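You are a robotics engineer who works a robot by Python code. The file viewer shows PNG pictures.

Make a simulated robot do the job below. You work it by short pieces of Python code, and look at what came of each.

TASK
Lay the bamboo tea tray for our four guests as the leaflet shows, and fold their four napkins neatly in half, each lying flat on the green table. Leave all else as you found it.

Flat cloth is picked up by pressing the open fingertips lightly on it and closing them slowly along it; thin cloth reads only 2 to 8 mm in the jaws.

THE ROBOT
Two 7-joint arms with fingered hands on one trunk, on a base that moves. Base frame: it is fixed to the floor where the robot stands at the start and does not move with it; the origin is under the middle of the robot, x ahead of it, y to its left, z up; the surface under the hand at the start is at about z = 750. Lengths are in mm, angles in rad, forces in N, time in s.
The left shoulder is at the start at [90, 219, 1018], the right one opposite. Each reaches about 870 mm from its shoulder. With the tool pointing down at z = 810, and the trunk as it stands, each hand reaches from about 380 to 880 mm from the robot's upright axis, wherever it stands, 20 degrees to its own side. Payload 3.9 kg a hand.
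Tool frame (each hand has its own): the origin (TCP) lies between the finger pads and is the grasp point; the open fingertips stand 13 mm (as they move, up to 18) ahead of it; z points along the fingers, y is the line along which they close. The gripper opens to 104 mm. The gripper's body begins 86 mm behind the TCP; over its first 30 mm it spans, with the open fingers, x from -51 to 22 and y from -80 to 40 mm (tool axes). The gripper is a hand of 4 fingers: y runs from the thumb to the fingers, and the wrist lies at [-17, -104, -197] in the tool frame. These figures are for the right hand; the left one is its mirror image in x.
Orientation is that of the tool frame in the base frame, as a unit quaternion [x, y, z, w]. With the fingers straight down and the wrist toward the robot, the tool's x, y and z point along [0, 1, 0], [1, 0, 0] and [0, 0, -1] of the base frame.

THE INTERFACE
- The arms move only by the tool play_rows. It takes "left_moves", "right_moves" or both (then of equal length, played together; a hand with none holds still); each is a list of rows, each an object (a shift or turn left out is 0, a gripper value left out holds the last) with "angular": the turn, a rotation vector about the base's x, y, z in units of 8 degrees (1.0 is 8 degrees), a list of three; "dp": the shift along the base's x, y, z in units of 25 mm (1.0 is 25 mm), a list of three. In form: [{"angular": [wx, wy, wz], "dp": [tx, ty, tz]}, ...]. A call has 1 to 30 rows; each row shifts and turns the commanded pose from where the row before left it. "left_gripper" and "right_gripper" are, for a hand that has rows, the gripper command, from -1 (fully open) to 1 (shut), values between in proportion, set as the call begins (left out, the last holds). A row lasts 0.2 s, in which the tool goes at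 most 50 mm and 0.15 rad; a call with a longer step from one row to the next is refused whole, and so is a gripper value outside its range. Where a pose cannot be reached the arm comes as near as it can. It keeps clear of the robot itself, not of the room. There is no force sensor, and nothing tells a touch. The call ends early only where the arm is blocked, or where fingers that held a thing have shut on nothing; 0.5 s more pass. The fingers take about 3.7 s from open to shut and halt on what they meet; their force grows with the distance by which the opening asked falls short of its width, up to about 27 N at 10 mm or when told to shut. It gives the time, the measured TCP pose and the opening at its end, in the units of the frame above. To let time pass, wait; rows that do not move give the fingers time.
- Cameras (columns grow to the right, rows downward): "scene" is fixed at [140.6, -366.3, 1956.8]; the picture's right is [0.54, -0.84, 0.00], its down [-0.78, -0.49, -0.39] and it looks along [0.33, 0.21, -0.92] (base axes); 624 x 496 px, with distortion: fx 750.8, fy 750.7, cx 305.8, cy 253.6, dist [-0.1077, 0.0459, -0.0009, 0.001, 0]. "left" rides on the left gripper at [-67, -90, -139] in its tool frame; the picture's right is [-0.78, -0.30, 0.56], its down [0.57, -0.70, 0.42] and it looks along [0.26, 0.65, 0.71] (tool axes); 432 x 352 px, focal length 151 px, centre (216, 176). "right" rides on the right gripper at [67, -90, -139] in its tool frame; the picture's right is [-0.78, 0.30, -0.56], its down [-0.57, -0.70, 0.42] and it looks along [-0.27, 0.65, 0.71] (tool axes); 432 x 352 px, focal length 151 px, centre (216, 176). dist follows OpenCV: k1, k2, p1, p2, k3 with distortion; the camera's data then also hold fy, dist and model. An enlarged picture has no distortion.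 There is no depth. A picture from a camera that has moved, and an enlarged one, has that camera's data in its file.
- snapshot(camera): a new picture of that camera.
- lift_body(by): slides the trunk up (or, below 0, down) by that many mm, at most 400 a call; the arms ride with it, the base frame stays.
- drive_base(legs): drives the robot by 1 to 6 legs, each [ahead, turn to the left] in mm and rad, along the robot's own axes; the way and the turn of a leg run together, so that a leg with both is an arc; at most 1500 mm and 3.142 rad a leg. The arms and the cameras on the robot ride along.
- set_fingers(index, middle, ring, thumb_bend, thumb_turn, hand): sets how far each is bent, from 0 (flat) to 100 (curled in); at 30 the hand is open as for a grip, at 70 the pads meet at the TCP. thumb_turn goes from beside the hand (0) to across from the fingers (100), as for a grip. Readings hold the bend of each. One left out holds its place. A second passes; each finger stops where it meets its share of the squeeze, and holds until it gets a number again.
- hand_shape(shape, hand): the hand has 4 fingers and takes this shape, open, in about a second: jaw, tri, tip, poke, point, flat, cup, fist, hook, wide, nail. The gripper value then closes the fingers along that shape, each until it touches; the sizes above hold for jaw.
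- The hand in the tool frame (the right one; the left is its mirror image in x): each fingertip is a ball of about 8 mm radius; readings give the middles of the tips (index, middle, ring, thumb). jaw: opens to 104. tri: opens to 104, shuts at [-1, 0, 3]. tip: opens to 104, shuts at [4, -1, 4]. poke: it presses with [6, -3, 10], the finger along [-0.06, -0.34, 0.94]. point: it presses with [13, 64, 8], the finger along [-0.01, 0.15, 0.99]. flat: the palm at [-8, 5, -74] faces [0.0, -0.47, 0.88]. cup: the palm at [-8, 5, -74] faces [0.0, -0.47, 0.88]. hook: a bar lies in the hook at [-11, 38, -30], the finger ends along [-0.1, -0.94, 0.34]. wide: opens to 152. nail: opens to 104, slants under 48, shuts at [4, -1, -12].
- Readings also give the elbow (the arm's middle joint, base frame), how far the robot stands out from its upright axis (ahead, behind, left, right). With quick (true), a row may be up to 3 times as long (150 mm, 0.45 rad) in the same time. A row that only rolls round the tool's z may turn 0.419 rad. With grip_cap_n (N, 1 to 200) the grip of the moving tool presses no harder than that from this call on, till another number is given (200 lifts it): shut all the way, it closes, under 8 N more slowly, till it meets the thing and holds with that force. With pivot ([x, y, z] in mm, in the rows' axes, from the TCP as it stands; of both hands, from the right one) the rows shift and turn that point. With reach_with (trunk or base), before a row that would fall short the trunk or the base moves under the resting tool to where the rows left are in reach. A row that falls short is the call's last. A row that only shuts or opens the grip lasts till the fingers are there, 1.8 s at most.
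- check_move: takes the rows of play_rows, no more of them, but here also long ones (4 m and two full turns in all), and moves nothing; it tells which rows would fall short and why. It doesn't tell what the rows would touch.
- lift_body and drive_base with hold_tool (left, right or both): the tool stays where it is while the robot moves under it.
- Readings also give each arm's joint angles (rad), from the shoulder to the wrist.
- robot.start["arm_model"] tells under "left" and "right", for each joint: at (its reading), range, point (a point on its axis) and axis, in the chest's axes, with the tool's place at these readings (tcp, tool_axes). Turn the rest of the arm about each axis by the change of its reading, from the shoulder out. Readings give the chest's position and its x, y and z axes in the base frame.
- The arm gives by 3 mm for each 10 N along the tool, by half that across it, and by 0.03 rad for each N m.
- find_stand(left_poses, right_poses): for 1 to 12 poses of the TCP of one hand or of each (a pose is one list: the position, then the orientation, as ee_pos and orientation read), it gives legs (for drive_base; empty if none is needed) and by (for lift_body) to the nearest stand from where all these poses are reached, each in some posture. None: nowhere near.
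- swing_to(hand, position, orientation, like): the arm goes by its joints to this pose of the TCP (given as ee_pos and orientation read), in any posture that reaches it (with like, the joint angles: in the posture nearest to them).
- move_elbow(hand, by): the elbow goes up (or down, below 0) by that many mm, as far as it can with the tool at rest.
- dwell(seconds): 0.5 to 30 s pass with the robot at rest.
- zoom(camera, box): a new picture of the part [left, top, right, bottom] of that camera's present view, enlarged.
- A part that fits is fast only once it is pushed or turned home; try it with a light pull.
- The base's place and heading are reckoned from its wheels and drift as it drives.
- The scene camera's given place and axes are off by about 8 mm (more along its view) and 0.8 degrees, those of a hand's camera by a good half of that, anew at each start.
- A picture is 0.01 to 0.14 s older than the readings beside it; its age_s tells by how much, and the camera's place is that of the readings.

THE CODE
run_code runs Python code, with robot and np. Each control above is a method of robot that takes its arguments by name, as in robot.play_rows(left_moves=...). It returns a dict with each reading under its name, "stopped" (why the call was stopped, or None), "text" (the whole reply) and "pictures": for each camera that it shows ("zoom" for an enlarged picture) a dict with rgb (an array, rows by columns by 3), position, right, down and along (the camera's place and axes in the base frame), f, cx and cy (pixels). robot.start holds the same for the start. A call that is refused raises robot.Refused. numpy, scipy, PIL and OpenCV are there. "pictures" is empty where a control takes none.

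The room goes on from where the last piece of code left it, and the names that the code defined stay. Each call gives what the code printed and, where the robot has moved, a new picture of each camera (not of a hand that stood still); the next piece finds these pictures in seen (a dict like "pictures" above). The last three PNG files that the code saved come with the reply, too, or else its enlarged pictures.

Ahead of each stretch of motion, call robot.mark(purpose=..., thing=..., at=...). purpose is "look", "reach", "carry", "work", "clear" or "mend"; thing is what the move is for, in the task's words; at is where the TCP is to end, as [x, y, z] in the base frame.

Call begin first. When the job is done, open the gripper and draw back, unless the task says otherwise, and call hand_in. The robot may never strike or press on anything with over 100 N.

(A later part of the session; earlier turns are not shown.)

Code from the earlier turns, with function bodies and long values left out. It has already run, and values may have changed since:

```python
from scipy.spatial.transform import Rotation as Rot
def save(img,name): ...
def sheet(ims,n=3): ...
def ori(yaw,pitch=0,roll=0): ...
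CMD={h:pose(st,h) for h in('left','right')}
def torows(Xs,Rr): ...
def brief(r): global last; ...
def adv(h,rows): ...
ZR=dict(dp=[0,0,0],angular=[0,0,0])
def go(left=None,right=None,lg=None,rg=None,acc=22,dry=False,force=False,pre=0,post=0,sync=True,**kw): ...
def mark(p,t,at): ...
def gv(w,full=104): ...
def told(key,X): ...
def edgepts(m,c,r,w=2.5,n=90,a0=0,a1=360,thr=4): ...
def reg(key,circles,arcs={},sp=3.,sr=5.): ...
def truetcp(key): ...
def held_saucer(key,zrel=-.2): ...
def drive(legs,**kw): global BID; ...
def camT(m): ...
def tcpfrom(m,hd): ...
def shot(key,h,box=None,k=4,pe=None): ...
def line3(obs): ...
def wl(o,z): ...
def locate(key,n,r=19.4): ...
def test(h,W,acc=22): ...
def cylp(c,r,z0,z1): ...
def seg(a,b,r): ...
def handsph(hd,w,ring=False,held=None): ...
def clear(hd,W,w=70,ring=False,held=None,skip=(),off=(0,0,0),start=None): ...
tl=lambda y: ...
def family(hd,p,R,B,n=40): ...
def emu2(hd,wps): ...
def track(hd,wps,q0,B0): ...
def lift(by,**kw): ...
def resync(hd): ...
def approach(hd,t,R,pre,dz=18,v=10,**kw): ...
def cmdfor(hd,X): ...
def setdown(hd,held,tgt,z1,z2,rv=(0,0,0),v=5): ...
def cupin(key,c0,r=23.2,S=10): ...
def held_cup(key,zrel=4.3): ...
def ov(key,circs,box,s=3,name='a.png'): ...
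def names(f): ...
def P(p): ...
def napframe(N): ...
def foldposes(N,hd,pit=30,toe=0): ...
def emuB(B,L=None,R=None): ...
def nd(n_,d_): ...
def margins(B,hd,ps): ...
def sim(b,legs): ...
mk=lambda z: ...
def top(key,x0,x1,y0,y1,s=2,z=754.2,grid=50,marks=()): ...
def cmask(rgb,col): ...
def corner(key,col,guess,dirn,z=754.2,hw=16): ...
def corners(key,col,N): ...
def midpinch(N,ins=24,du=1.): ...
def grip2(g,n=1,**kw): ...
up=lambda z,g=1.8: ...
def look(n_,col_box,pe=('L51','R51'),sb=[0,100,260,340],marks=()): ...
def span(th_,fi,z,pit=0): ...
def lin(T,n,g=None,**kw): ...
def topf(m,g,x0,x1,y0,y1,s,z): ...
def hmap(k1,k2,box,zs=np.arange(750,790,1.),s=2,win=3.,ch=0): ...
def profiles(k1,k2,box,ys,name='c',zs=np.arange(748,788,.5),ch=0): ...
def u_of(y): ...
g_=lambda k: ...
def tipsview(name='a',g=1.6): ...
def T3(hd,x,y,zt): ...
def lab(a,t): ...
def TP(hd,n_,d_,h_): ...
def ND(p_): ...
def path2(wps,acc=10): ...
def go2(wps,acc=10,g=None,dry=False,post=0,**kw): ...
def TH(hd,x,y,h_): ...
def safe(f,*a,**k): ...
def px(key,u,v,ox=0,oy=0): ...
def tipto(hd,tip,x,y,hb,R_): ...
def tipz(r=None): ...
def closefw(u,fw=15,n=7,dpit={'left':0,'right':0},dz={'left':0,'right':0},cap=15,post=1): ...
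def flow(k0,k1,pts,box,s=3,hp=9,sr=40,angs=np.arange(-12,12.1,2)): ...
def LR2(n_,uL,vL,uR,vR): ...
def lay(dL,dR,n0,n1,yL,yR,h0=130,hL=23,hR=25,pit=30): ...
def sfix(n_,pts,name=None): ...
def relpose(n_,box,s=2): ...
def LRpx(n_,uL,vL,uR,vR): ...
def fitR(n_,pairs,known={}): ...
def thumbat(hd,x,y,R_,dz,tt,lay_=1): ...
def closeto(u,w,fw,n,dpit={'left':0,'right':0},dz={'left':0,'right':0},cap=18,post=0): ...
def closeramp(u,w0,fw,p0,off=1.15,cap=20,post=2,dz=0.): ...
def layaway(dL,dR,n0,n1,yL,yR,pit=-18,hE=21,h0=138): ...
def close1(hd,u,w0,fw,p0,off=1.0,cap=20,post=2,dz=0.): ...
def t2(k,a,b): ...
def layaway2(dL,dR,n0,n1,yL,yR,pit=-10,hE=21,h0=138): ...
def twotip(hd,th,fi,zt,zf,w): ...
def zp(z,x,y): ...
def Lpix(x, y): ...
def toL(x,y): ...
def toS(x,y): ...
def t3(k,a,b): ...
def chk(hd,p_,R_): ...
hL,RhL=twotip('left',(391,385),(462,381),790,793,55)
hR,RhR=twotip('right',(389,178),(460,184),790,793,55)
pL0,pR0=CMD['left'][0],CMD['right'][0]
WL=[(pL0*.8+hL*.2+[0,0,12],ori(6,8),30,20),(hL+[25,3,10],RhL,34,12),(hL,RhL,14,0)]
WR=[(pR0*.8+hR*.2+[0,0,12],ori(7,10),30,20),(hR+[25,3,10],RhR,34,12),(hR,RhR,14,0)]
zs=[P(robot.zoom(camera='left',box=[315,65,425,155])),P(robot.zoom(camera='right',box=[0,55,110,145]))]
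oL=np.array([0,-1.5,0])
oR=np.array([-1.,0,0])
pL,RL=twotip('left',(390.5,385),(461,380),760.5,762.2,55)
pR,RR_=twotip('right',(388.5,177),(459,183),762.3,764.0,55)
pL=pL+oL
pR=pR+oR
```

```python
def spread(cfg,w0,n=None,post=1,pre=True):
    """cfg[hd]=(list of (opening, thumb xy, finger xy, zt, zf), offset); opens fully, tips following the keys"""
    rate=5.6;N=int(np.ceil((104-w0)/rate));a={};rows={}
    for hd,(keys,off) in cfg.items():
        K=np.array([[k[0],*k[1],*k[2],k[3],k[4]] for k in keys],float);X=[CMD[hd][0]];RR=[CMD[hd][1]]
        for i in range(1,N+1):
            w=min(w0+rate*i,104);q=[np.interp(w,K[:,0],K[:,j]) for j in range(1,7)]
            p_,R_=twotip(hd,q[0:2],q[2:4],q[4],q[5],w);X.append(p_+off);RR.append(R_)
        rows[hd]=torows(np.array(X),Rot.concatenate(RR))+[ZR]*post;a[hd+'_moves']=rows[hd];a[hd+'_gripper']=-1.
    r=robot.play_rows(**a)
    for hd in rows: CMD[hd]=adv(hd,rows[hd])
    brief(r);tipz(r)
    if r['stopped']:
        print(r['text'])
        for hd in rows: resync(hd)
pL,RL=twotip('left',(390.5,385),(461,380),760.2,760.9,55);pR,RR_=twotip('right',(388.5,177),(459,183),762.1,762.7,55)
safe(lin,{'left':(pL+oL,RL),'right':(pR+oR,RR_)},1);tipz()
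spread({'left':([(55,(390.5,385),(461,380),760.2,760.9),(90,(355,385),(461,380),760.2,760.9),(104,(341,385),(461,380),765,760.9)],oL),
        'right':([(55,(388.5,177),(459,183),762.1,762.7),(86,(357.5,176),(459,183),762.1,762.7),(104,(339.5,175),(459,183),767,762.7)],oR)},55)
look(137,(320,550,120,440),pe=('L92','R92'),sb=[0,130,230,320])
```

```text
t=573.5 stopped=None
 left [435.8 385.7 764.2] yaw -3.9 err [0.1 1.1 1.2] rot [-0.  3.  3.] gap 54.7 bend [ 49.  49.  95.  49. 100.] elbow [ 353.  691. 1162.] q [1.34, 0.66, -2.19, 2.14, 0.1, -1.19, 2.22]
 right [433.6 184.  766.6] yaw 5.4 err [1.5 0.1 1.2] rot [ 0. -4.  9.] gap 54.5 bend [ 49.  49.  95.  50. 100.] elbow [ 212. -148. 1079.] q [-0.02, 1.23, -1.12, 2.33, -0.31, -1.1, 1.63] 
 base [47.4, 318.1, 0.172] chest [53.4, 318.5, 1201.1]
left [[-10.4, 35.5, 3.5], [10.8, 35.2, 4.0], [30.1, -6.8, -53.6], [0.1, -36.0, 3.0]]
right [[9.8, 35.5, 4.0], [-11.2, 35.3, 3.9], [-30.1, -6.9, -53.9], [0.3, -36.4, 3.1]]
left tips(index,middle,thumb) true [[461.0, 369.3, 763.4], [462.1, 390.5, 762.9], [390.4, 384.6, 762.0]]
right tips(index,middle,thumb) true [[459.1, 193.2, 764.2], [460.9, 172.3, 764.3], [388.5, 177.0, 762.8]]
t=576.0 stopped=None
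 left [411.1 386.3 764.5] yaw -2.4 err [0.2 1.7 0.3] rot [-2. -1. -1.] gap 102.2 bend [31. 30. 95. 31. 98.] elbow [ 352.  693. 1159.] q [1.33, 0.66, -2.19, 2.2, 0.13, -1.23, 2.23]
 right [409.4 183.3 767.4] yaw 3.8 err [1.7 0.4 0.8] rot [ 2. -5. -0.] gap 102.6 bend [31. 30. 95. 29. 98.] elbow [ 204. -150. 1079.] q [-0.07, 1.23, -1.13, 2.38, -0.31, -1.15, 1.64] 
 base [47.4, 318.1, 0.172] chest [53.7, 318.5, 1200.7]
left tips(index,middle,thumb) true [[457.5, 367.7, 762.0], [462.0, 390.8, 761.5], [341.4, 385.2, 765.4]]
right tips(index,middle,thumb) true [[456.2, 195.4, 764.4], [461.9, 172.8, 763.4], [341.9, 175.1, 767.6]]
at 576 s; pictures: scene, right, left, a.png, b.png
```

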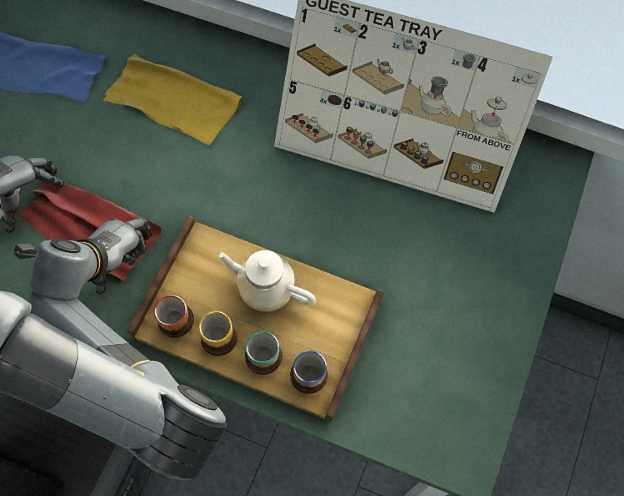

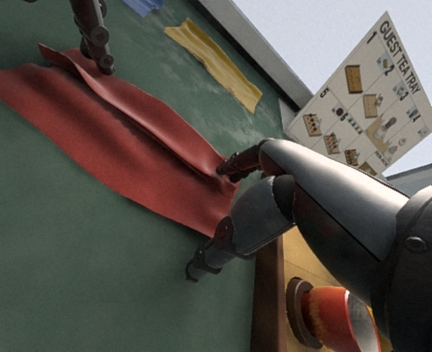

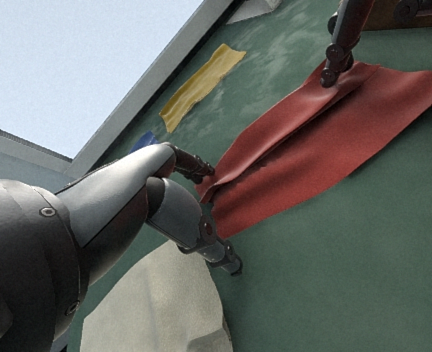

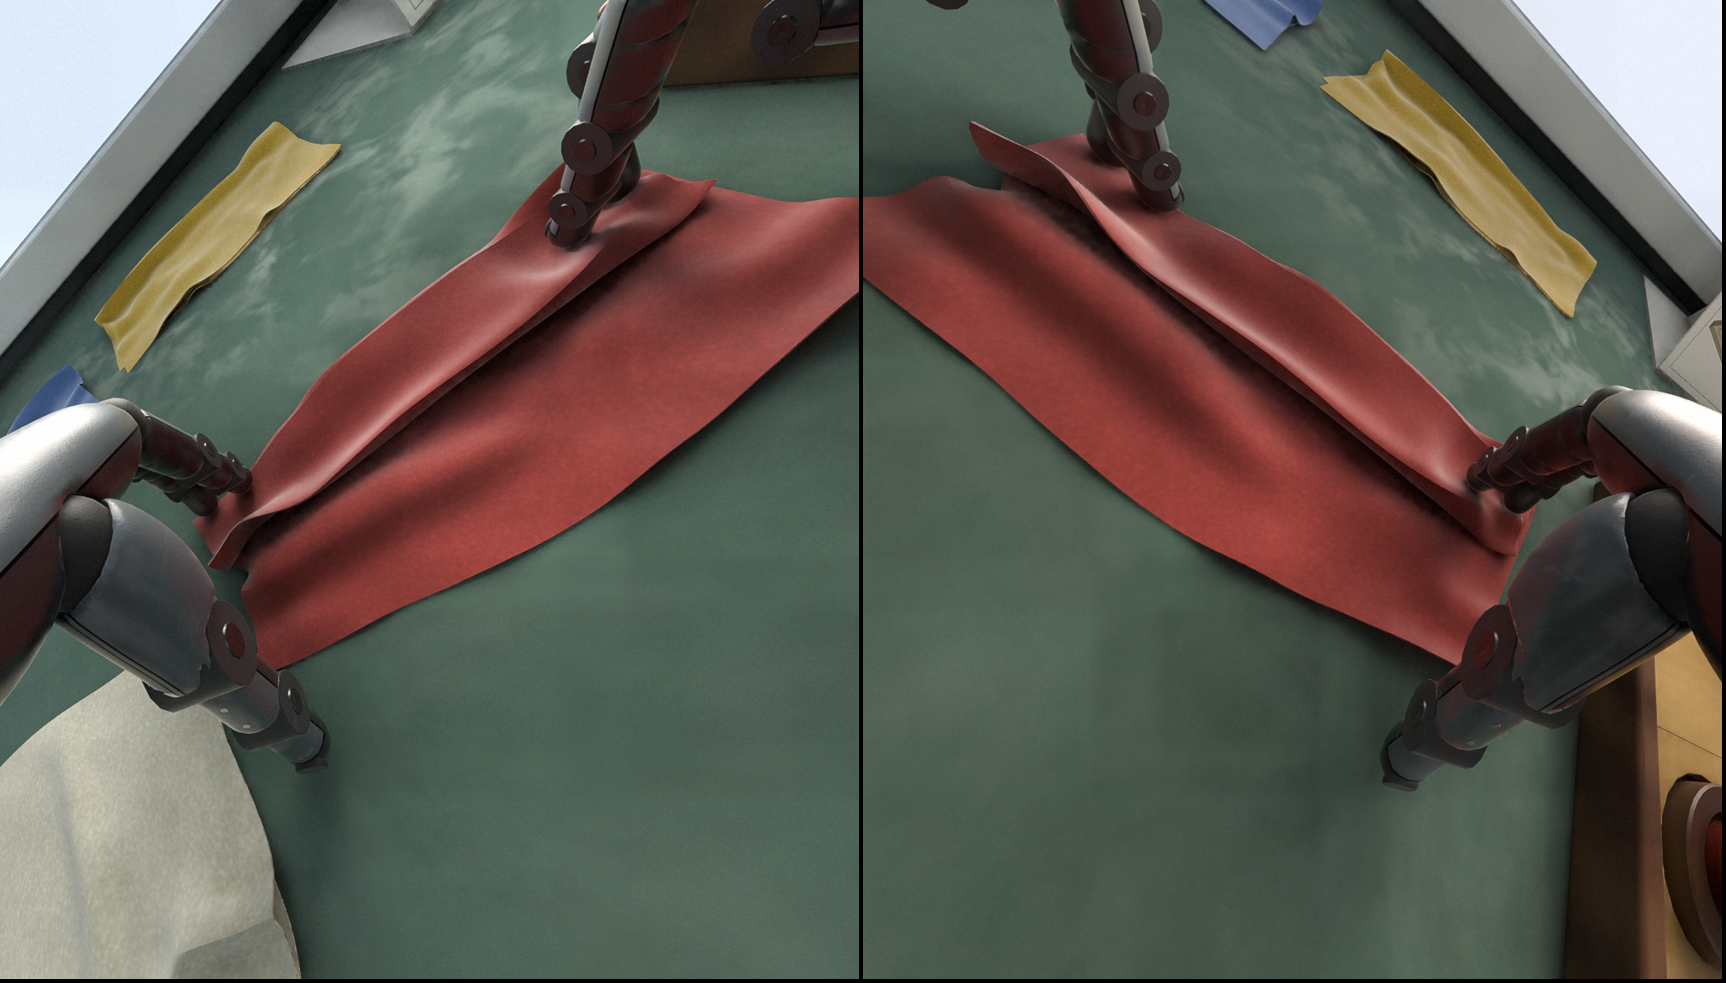

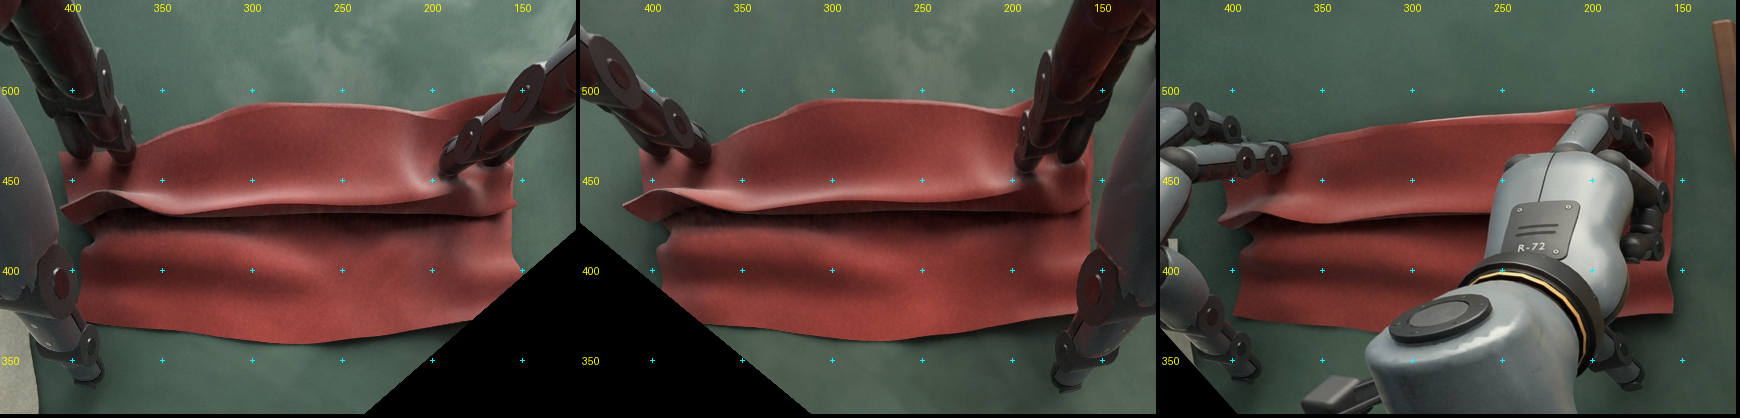

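```python
mark('work','red napkin',(CMD['right'][0]+[-22,0,0]).tolist())
safe(lin,{'left':(CMD['left'][0]+[-26,0,0],None),'right':(CMD['right'][0]+[-22,0,0],None)},5)
look(138,(320,550,120,440),pe=('L92','R92'),sb=[0,130,230,320])
save(np.clip(top('S138',340,520,130,430,4,z=760,grid=20).astype(float)*1.6,0,255).astype(np.uint8),'c')
```

```text
t=577.6 stopped=None
 left [384.5 386.2 764.4] yaw -2.4 err [-0.4  1.6  0.2] rot [-2. -1. -1.] gap 102.5 bend [31. 30. 95. 29. 98.] elbow [ 350.  693. 1151.] q [1.3, 0.65, -2.22, 2.24, 0.08, -1.3, 2.26]
 right [387.5 183.1 767.3] yaw 3.8 err [1.8 0.2 0.7] rot [ 1. -7. -0.] gap 102.2 bend [31. 30. 95. 29. 98.] elbow [ 192. -152. 1081.] q [-0.12, 1.24, -1.15, 2.4, -0.38, -1.16, 1.66] 
 base [47.4, 318.1, 0.172] chest [53.6, 318.6, 1200.9]
left [[-12.6, 56.6, 3.5], [10.7, 60.2, 4.0], [30.1, -6.8, -53.6], [0.0, -60.1, 1.6]]
right [[12.2, 56.8, 2.9], [-11.7, 58.8, 4.3], [-30.1, -6.9, -53.9], [-0.4, -58.7, 0.9]]
at 578 s; pictures: scene, right, left, a.png, b.png, c.png
```

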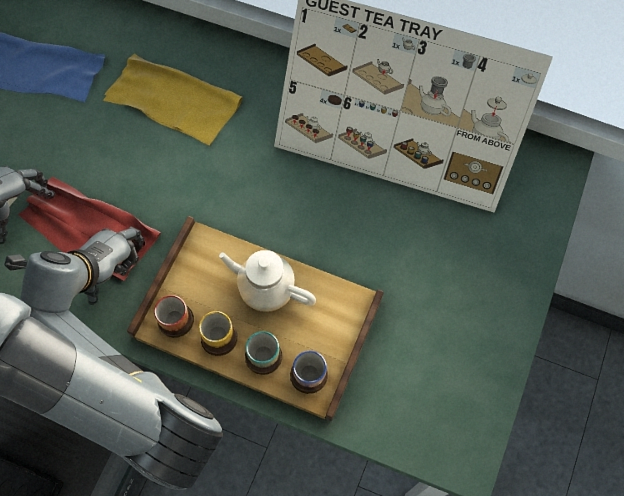

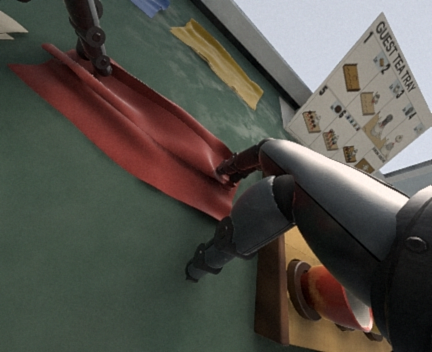

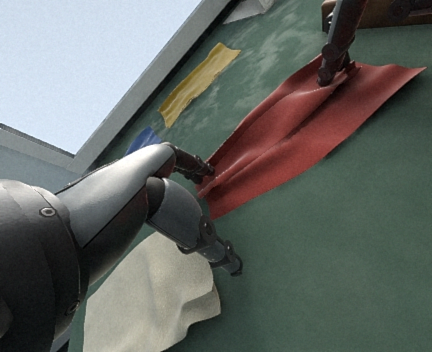

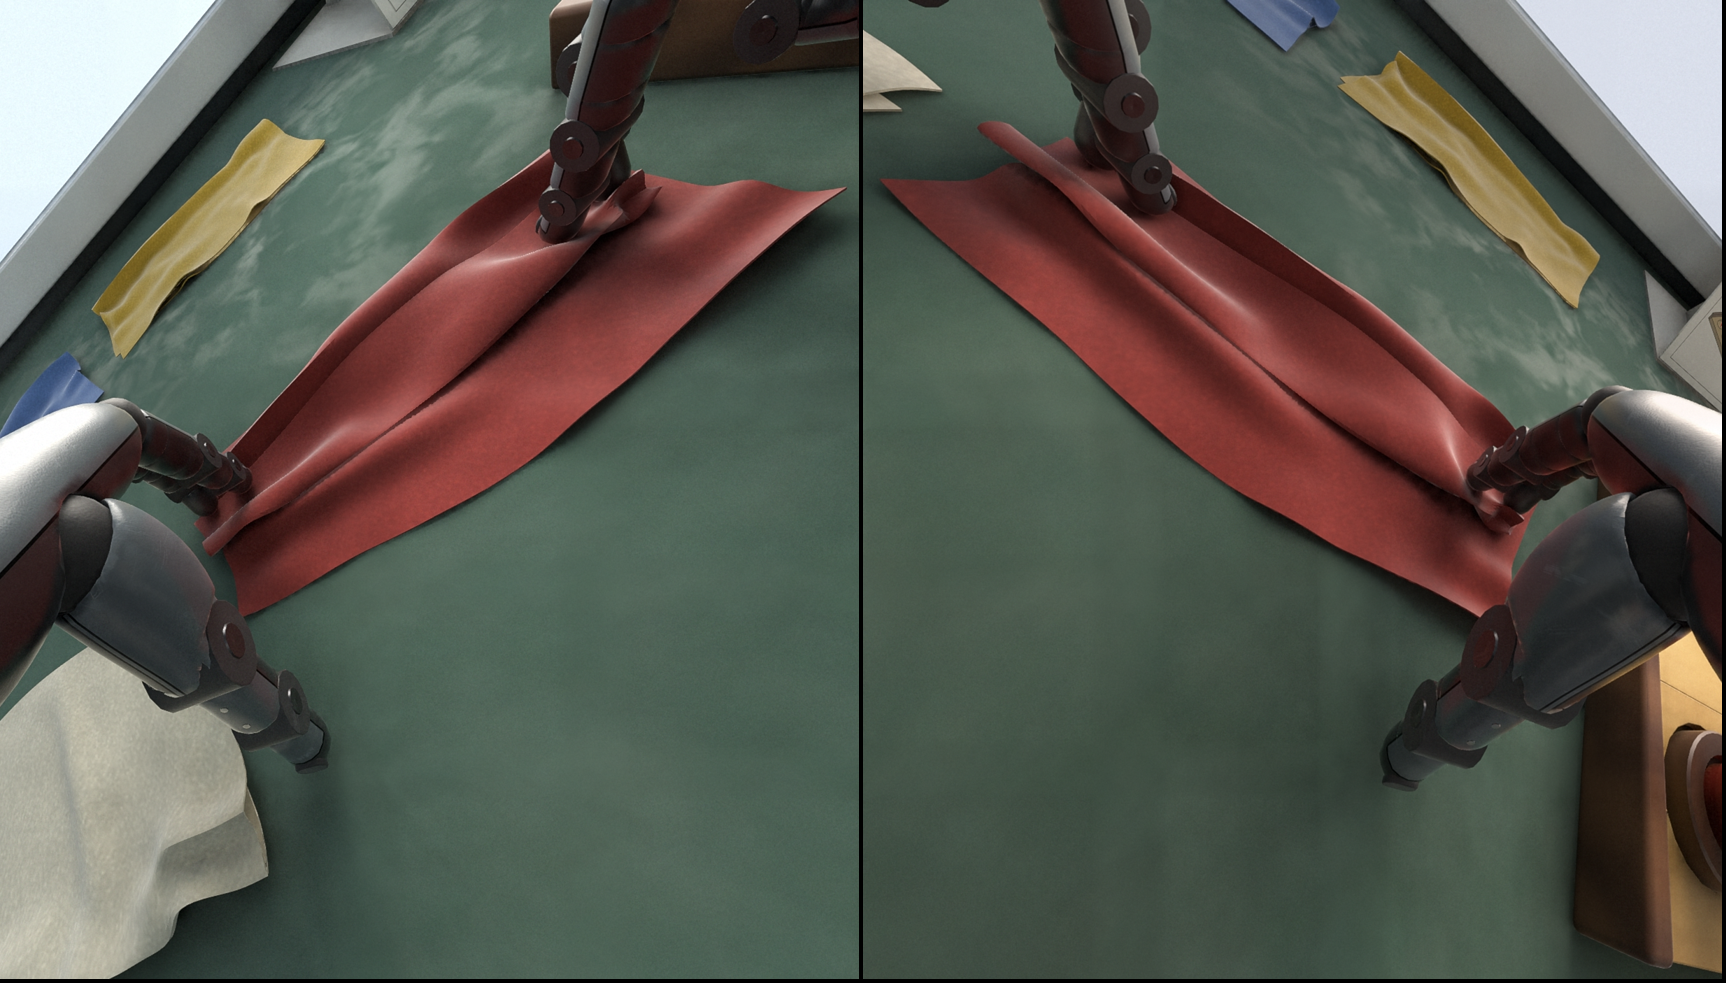

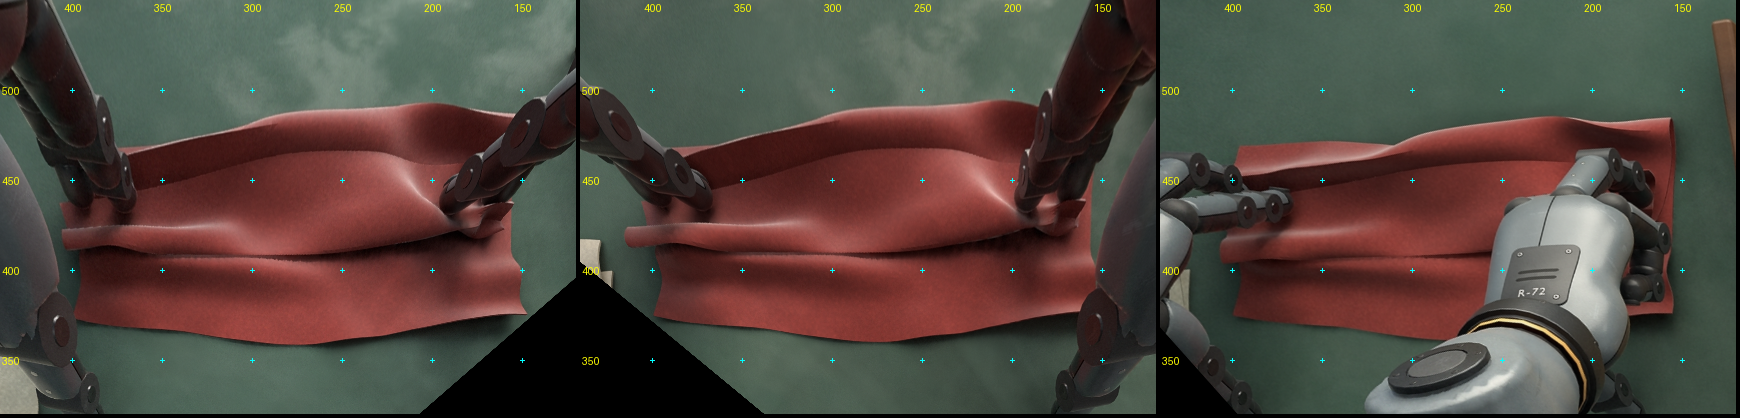

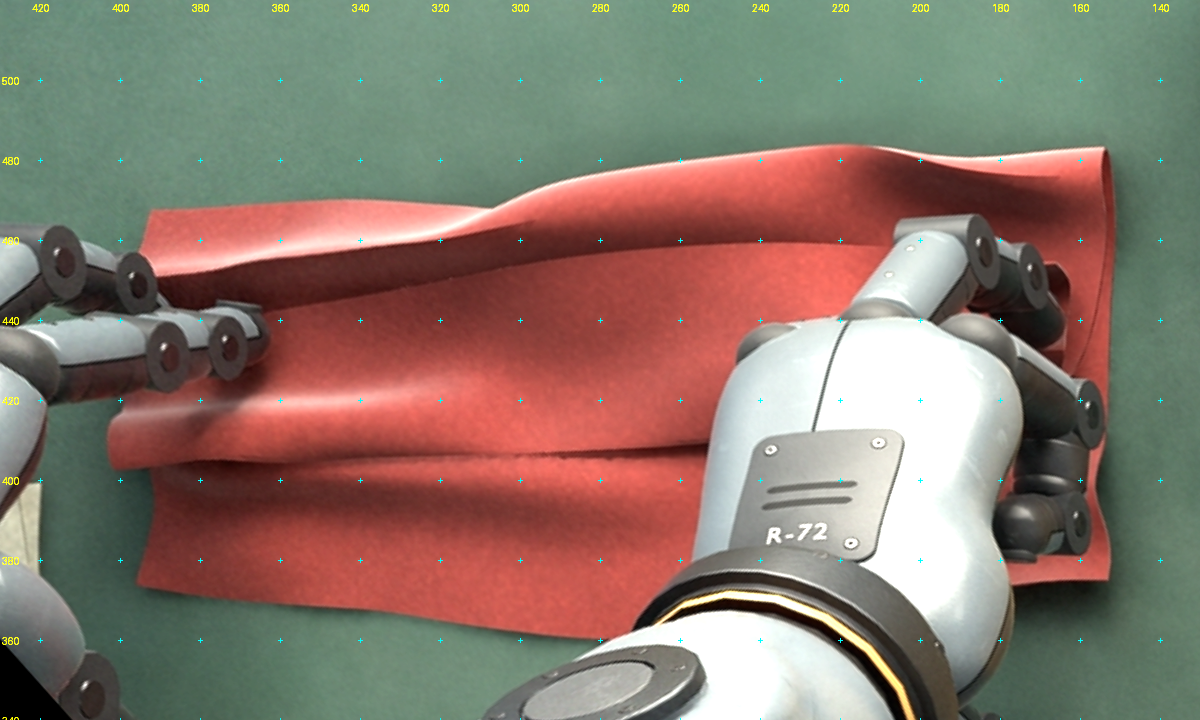

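```python
mark('reach','red napkin',TH('right',462,195,40).tolist())
pL0,RL0=CMD['left'];pR0,RR0=CMD['right']
safe(lin,{'right':(pR0+[7,0,0],None)},2)
pR0=CMD['right'][0]
hL=TH('left',450,366,46);hR=TH('right',466,192,46)
WL=[(pL0+[0,0,16],RL0,8,5),(hL+[-25,4,0],ori(2,0),12,10),(hL,ori(5,0),12,0)]
WR=[(pR0+[2,0,16],RR0,8,5),(hR+[-25,-2,0],ori(3,0),12,10),(hR,ori(3,0),12,0)]
safe(lambda:go(left=WL,right=WR,lg=gv(26),rg=gv(26),post=4))
tipz()
look(139,(320,550,120,440),pe=('L92','R92'),sb=[0,130,230,320])
profiles('L139','R139',(360,510,165,400),[380,365,340,300,260,230,200,185],'c',zs=np.arange(748,790,.5),ch=0)
```

```text
t=578.6 stopped=None
 left [384.6 386.4 764.5] yaw -2.4 err [-0.3  1.8  0.3] rot [-2. -1. -1.] gap 102.4 bend [31. 30. 95. 29. 98.] elbow [ 350.  693. 1151.] q [1.3, 0.65, -2.22, 2.24, 0.08, -1.29, 2.26]
 right [392.9 182.9 768.1] yaw 3.8 err [ 0.2 -0.   1.5] rot [ 2. -5. -0.] gap 102.1 bend [31. 32. 95. 29. 98.] elbow [ 195. -152. 1081.] q [-0.11, 1.24, -1.14, 2.4, -0.36, -1.16, 1.65] 
 base [47.4, 318.1, 0.172] chest [53.2, 318.5, 1200.9]
right [[12.2, 56.8, 2.9], [-10.7, 56.8, 5.6], [-30.1, -6.9, -53.9], [-0.4, -58.7, 0.9]]
14 rows
t=581.6 stopped=None
 left [459.4 371.6 798.9] yaw 5.1 err [-0.2  2.   0.4] rot [-4.  1.  2.] gap 27.3 bend [ 60.  60.  95.  59. 100.] elbow [ 361.  681. 1172.] q [1.37, 0.64, -2.05, 2.16, 0.33, -1.29, 2.21]
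 right [476.7 195.7 799.4] yaw 3.2 err [ 1.7 -0.2 -0.3] rot [3. 0. 4.] gap 25.9 bend [ 60.  60.  95.  59. 100.] elbow [ 243. -139. 1077.] q [0.11, 1.21, -1.05, 2.37, -0.06, -1.19, 1.54] 
 base [47.4, 318.1, 0.172] chest [54.0, 318.4, 1200.7]
left tips(index,middle,thumb) true [[471.6, 361.0, 796.8], [470.0, 381.4, 796.3], [428.0, 365.9, 798.6]]
right tips(index,middle,thumb) true [[488.6, 201.9, 795.5], [487.9, 182.1, 795.6], [446.1, 190.6, 797.7]]
at 582 s; pictures: scene, right, left, a.png, b.png, c.png
```

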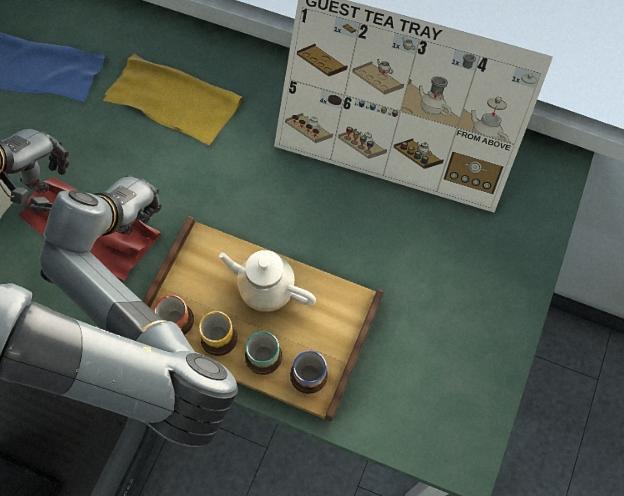

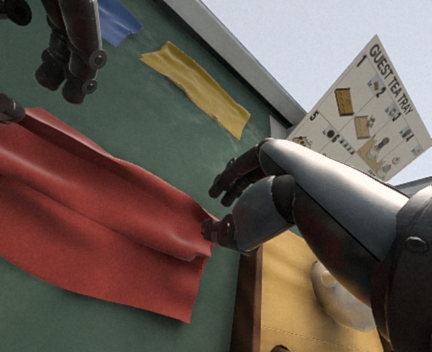

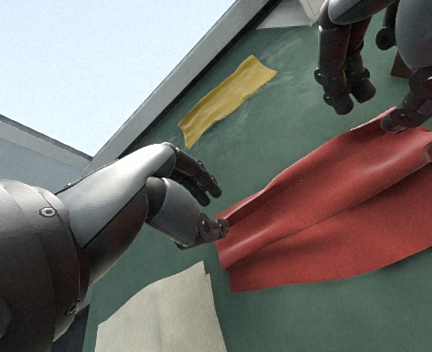

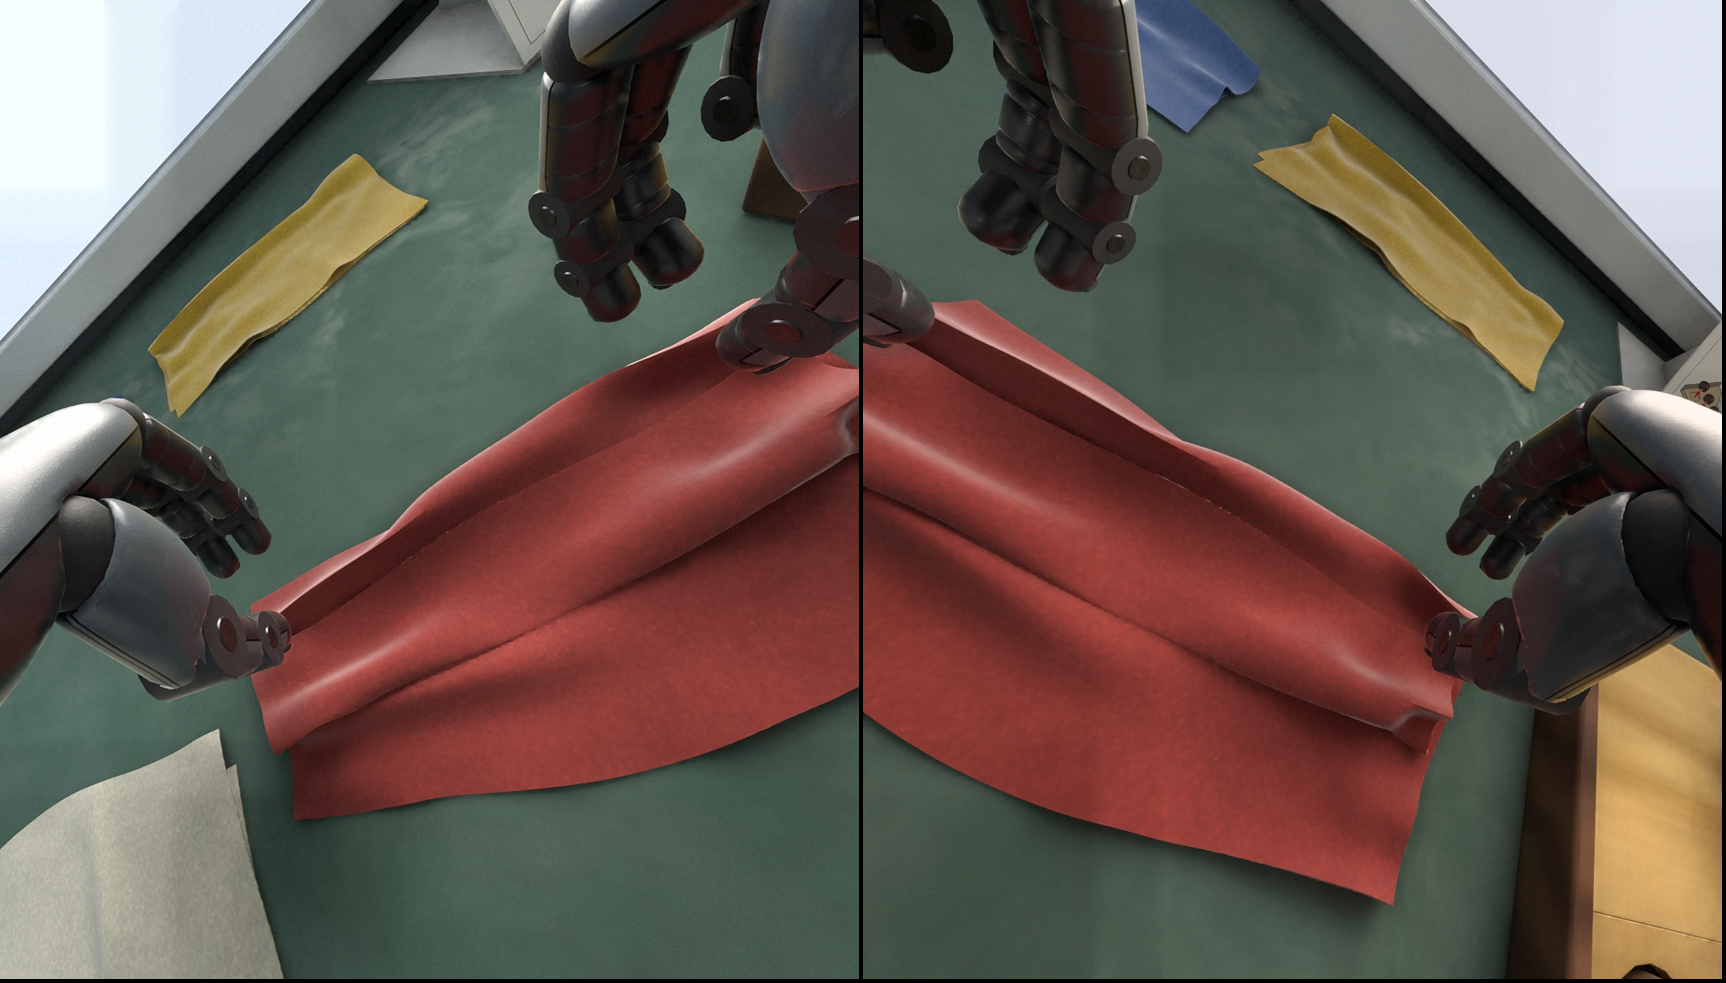

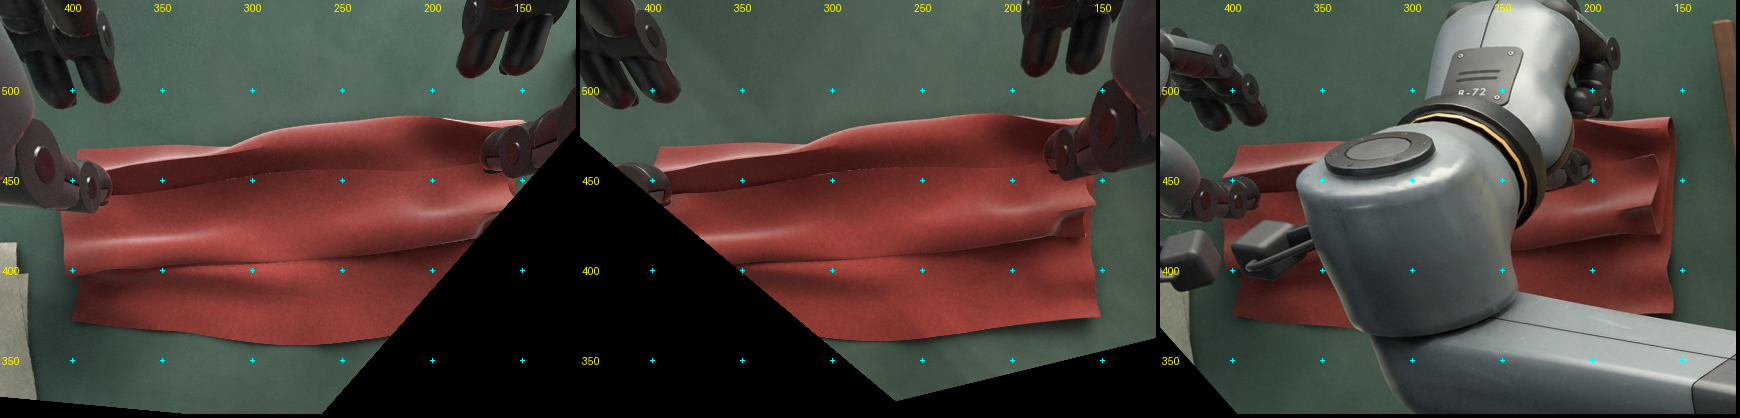

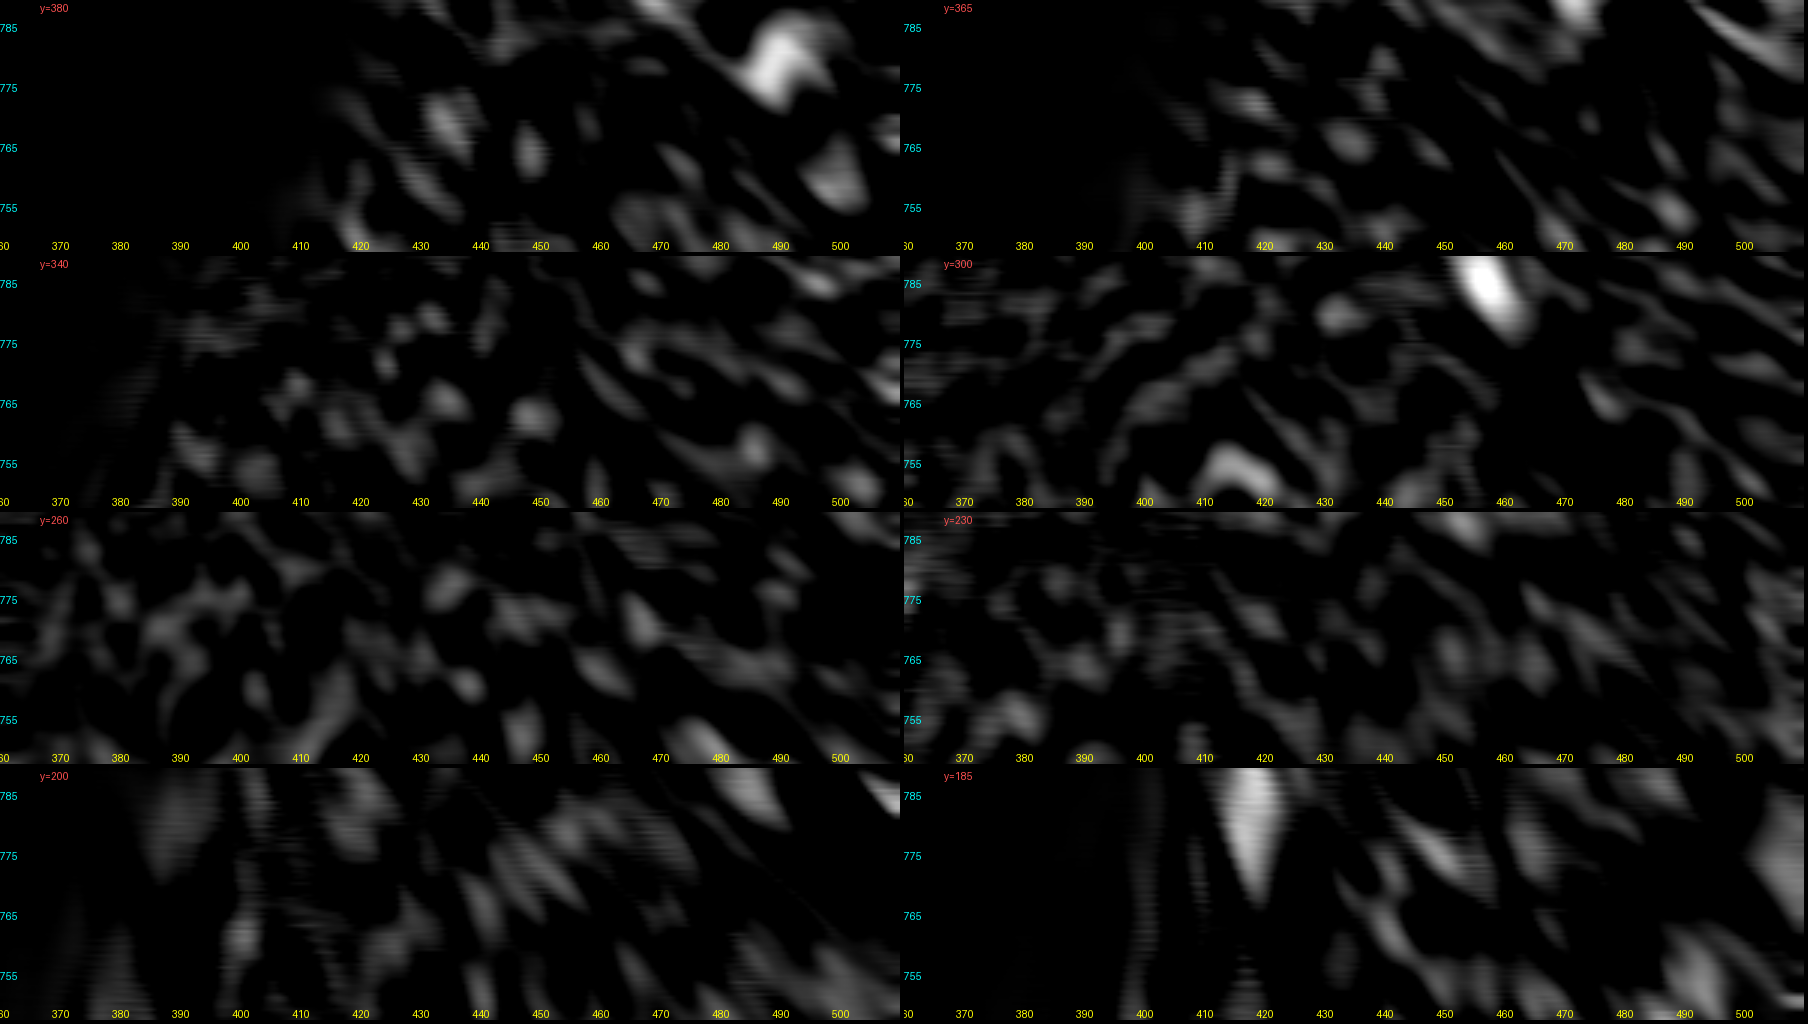

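```python
oL=np.array([0.2,-1.8,0]);oR=np.array([-1.6,0,0])
pL,RL=twotip('left',(448.5,358),(483.5,361),761.0,760.9,19);pR,RR_=twotip('right',(461.5,199),(496.5,201),763.0,763.3,19)
pL=pL+oL;pR=pR+oR
mark('reach','red napkin',pR.tolist())
safe(lambda:go(left=[(pL+[0,0,22],RL,12,5),(pL+[0,0,5],RL,8,2),(pL,RL,3,0)],right=[(pR+[0,0,22],RR_,12,5),(pR+[0,0,5],RR_,8,2),(pR,RR_,3,0)],lg=gv(19),rg=gv(19)))
tipz();tipsview('c')
save(up(P(robot.zoom(camera='scene',box=[115,195,185,251])),1.8),'a')
```

```text
6 rows
t=583.3 stopped=None
 left [475.7 362.9 763.9] yaw 4.6 err [-0.2  1.6  0.5] rot [-17.  -2.  -5.] gap 19.2 bend [ 63.  63.  95.  62. 100.] elbow [ 363.  666. 1148.] q [1.32, 0.56, -2.08, 2.01, 0.25, -1.24, 2.25]
 right [488.1 203.8 767.5] yaw 3.9 err [ 1.6 -0.1  1.3] rot [ 6. -4. 11.] gap 17.8 bend [ 63.  63.  95.  64. 100.] elbow [ 241. -127. 1053.] q [0.11, 1.12, -1.1, 2.23, -0.19, -1.12, 1.57] 
 base [47.4, 318.1, 0.172] chest [53.6, 318.4, 1201.4]
left tips(index,middle,thumb) true [[484.5, 352.9, 763.1], [483.1, 371.2, 761.3], [448.6, 357.5, 762.7]]
right tips(index,middle,thumb) true [[495.8, 209.0, 765.1], [496.6, 191.1, 765.0], [461.1, 198.9, 763.9]]
at 583 s; pictures: scene, right, left, c.png, a.png
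```

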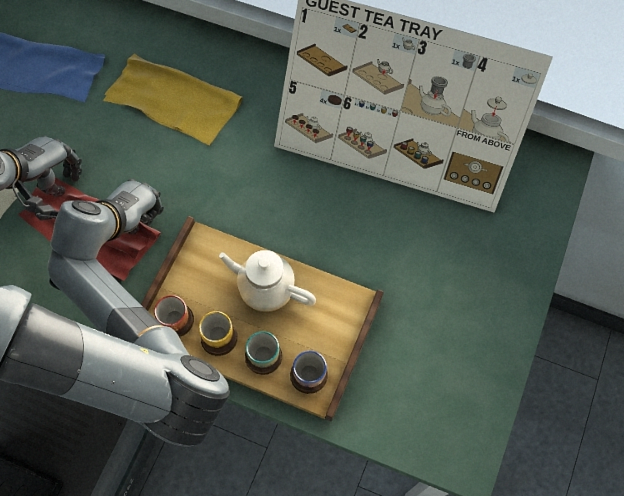

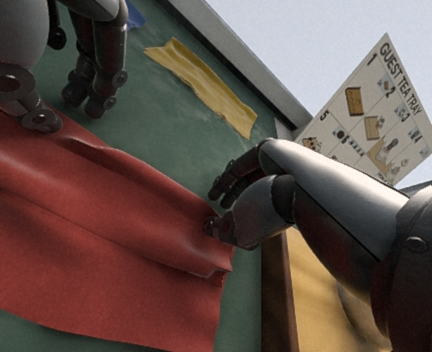

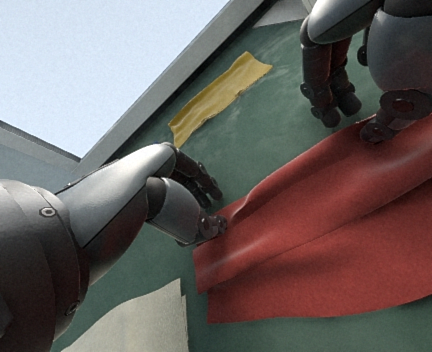

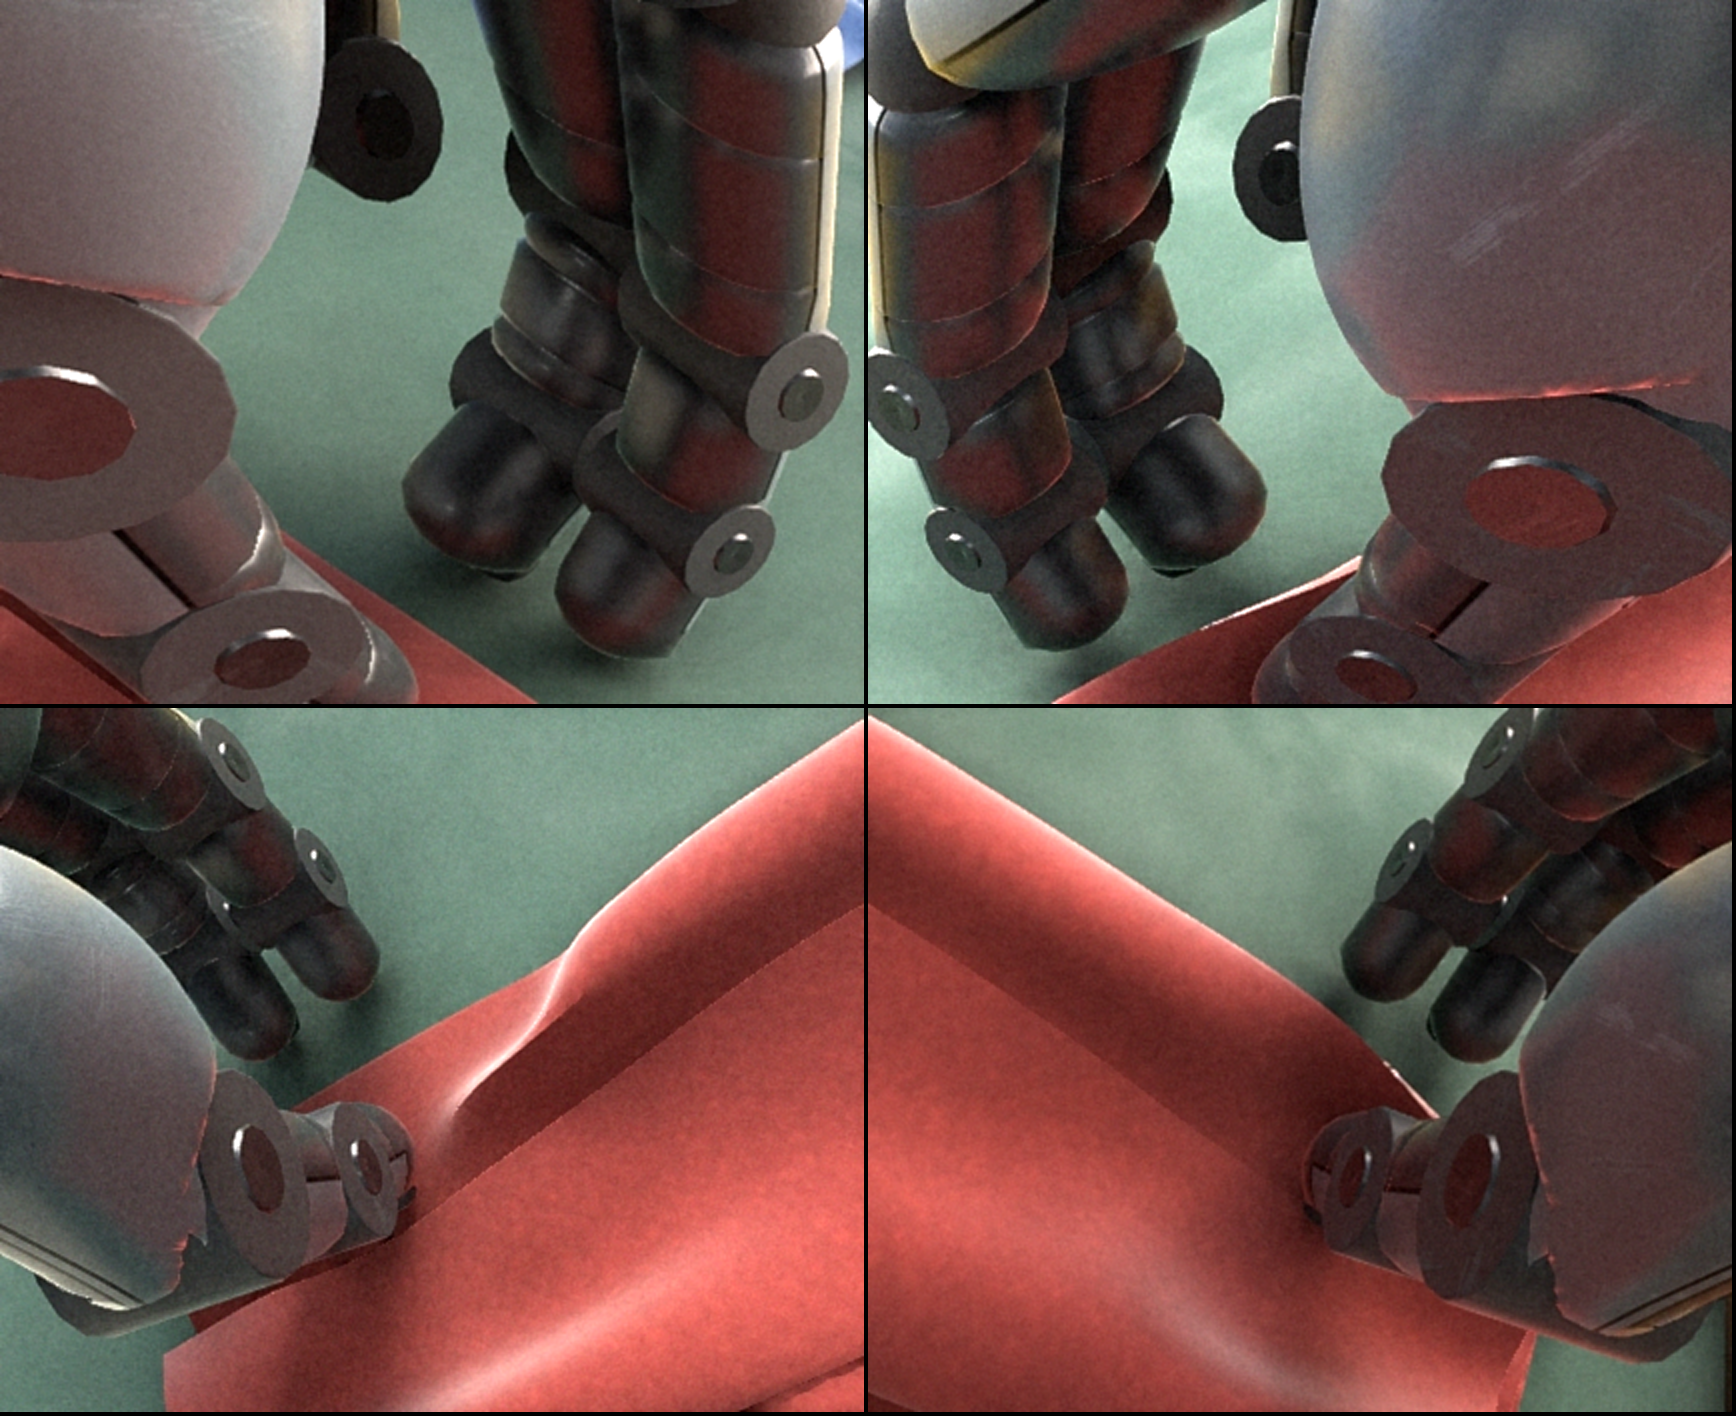

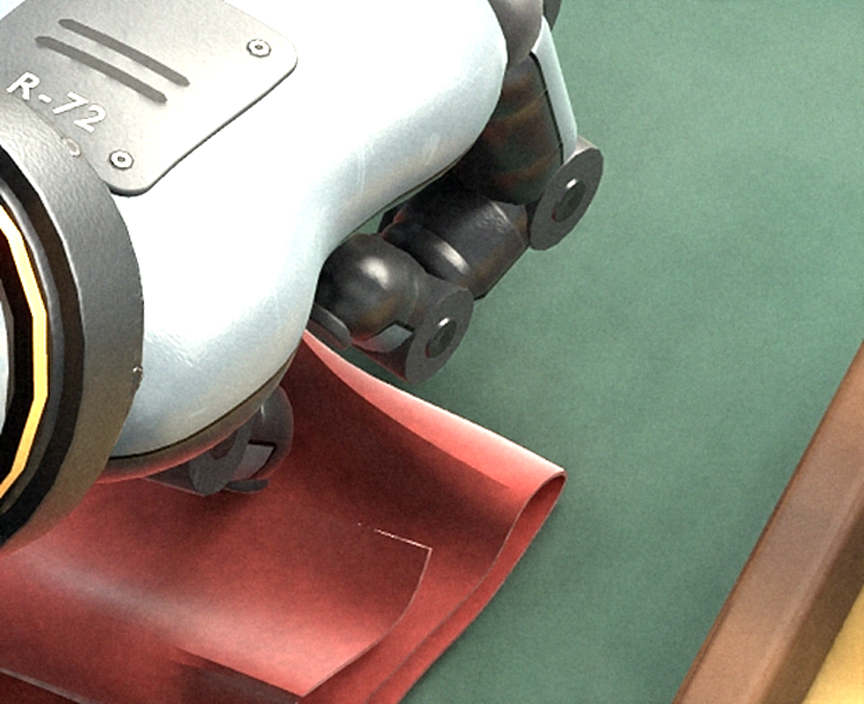

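```python
look(140,(330,560,120,430),pe=('L92','R92'),sb=[0,130,230,320])
print(tipz())
```

```text
left tips(index,middle,thumb) true [[484.5, 352.9, 763.1], [483.1, 371.2, 761.3], [448.6, 357.5, 762.7]]
right tips(index,middle,thumb) true [[495.8, 209.0, 765.1], [496.6, 191.1, 765.0], [461.1, 198.9, 763.9]]
None
at 583 s; pictures: a.png, b.png
```

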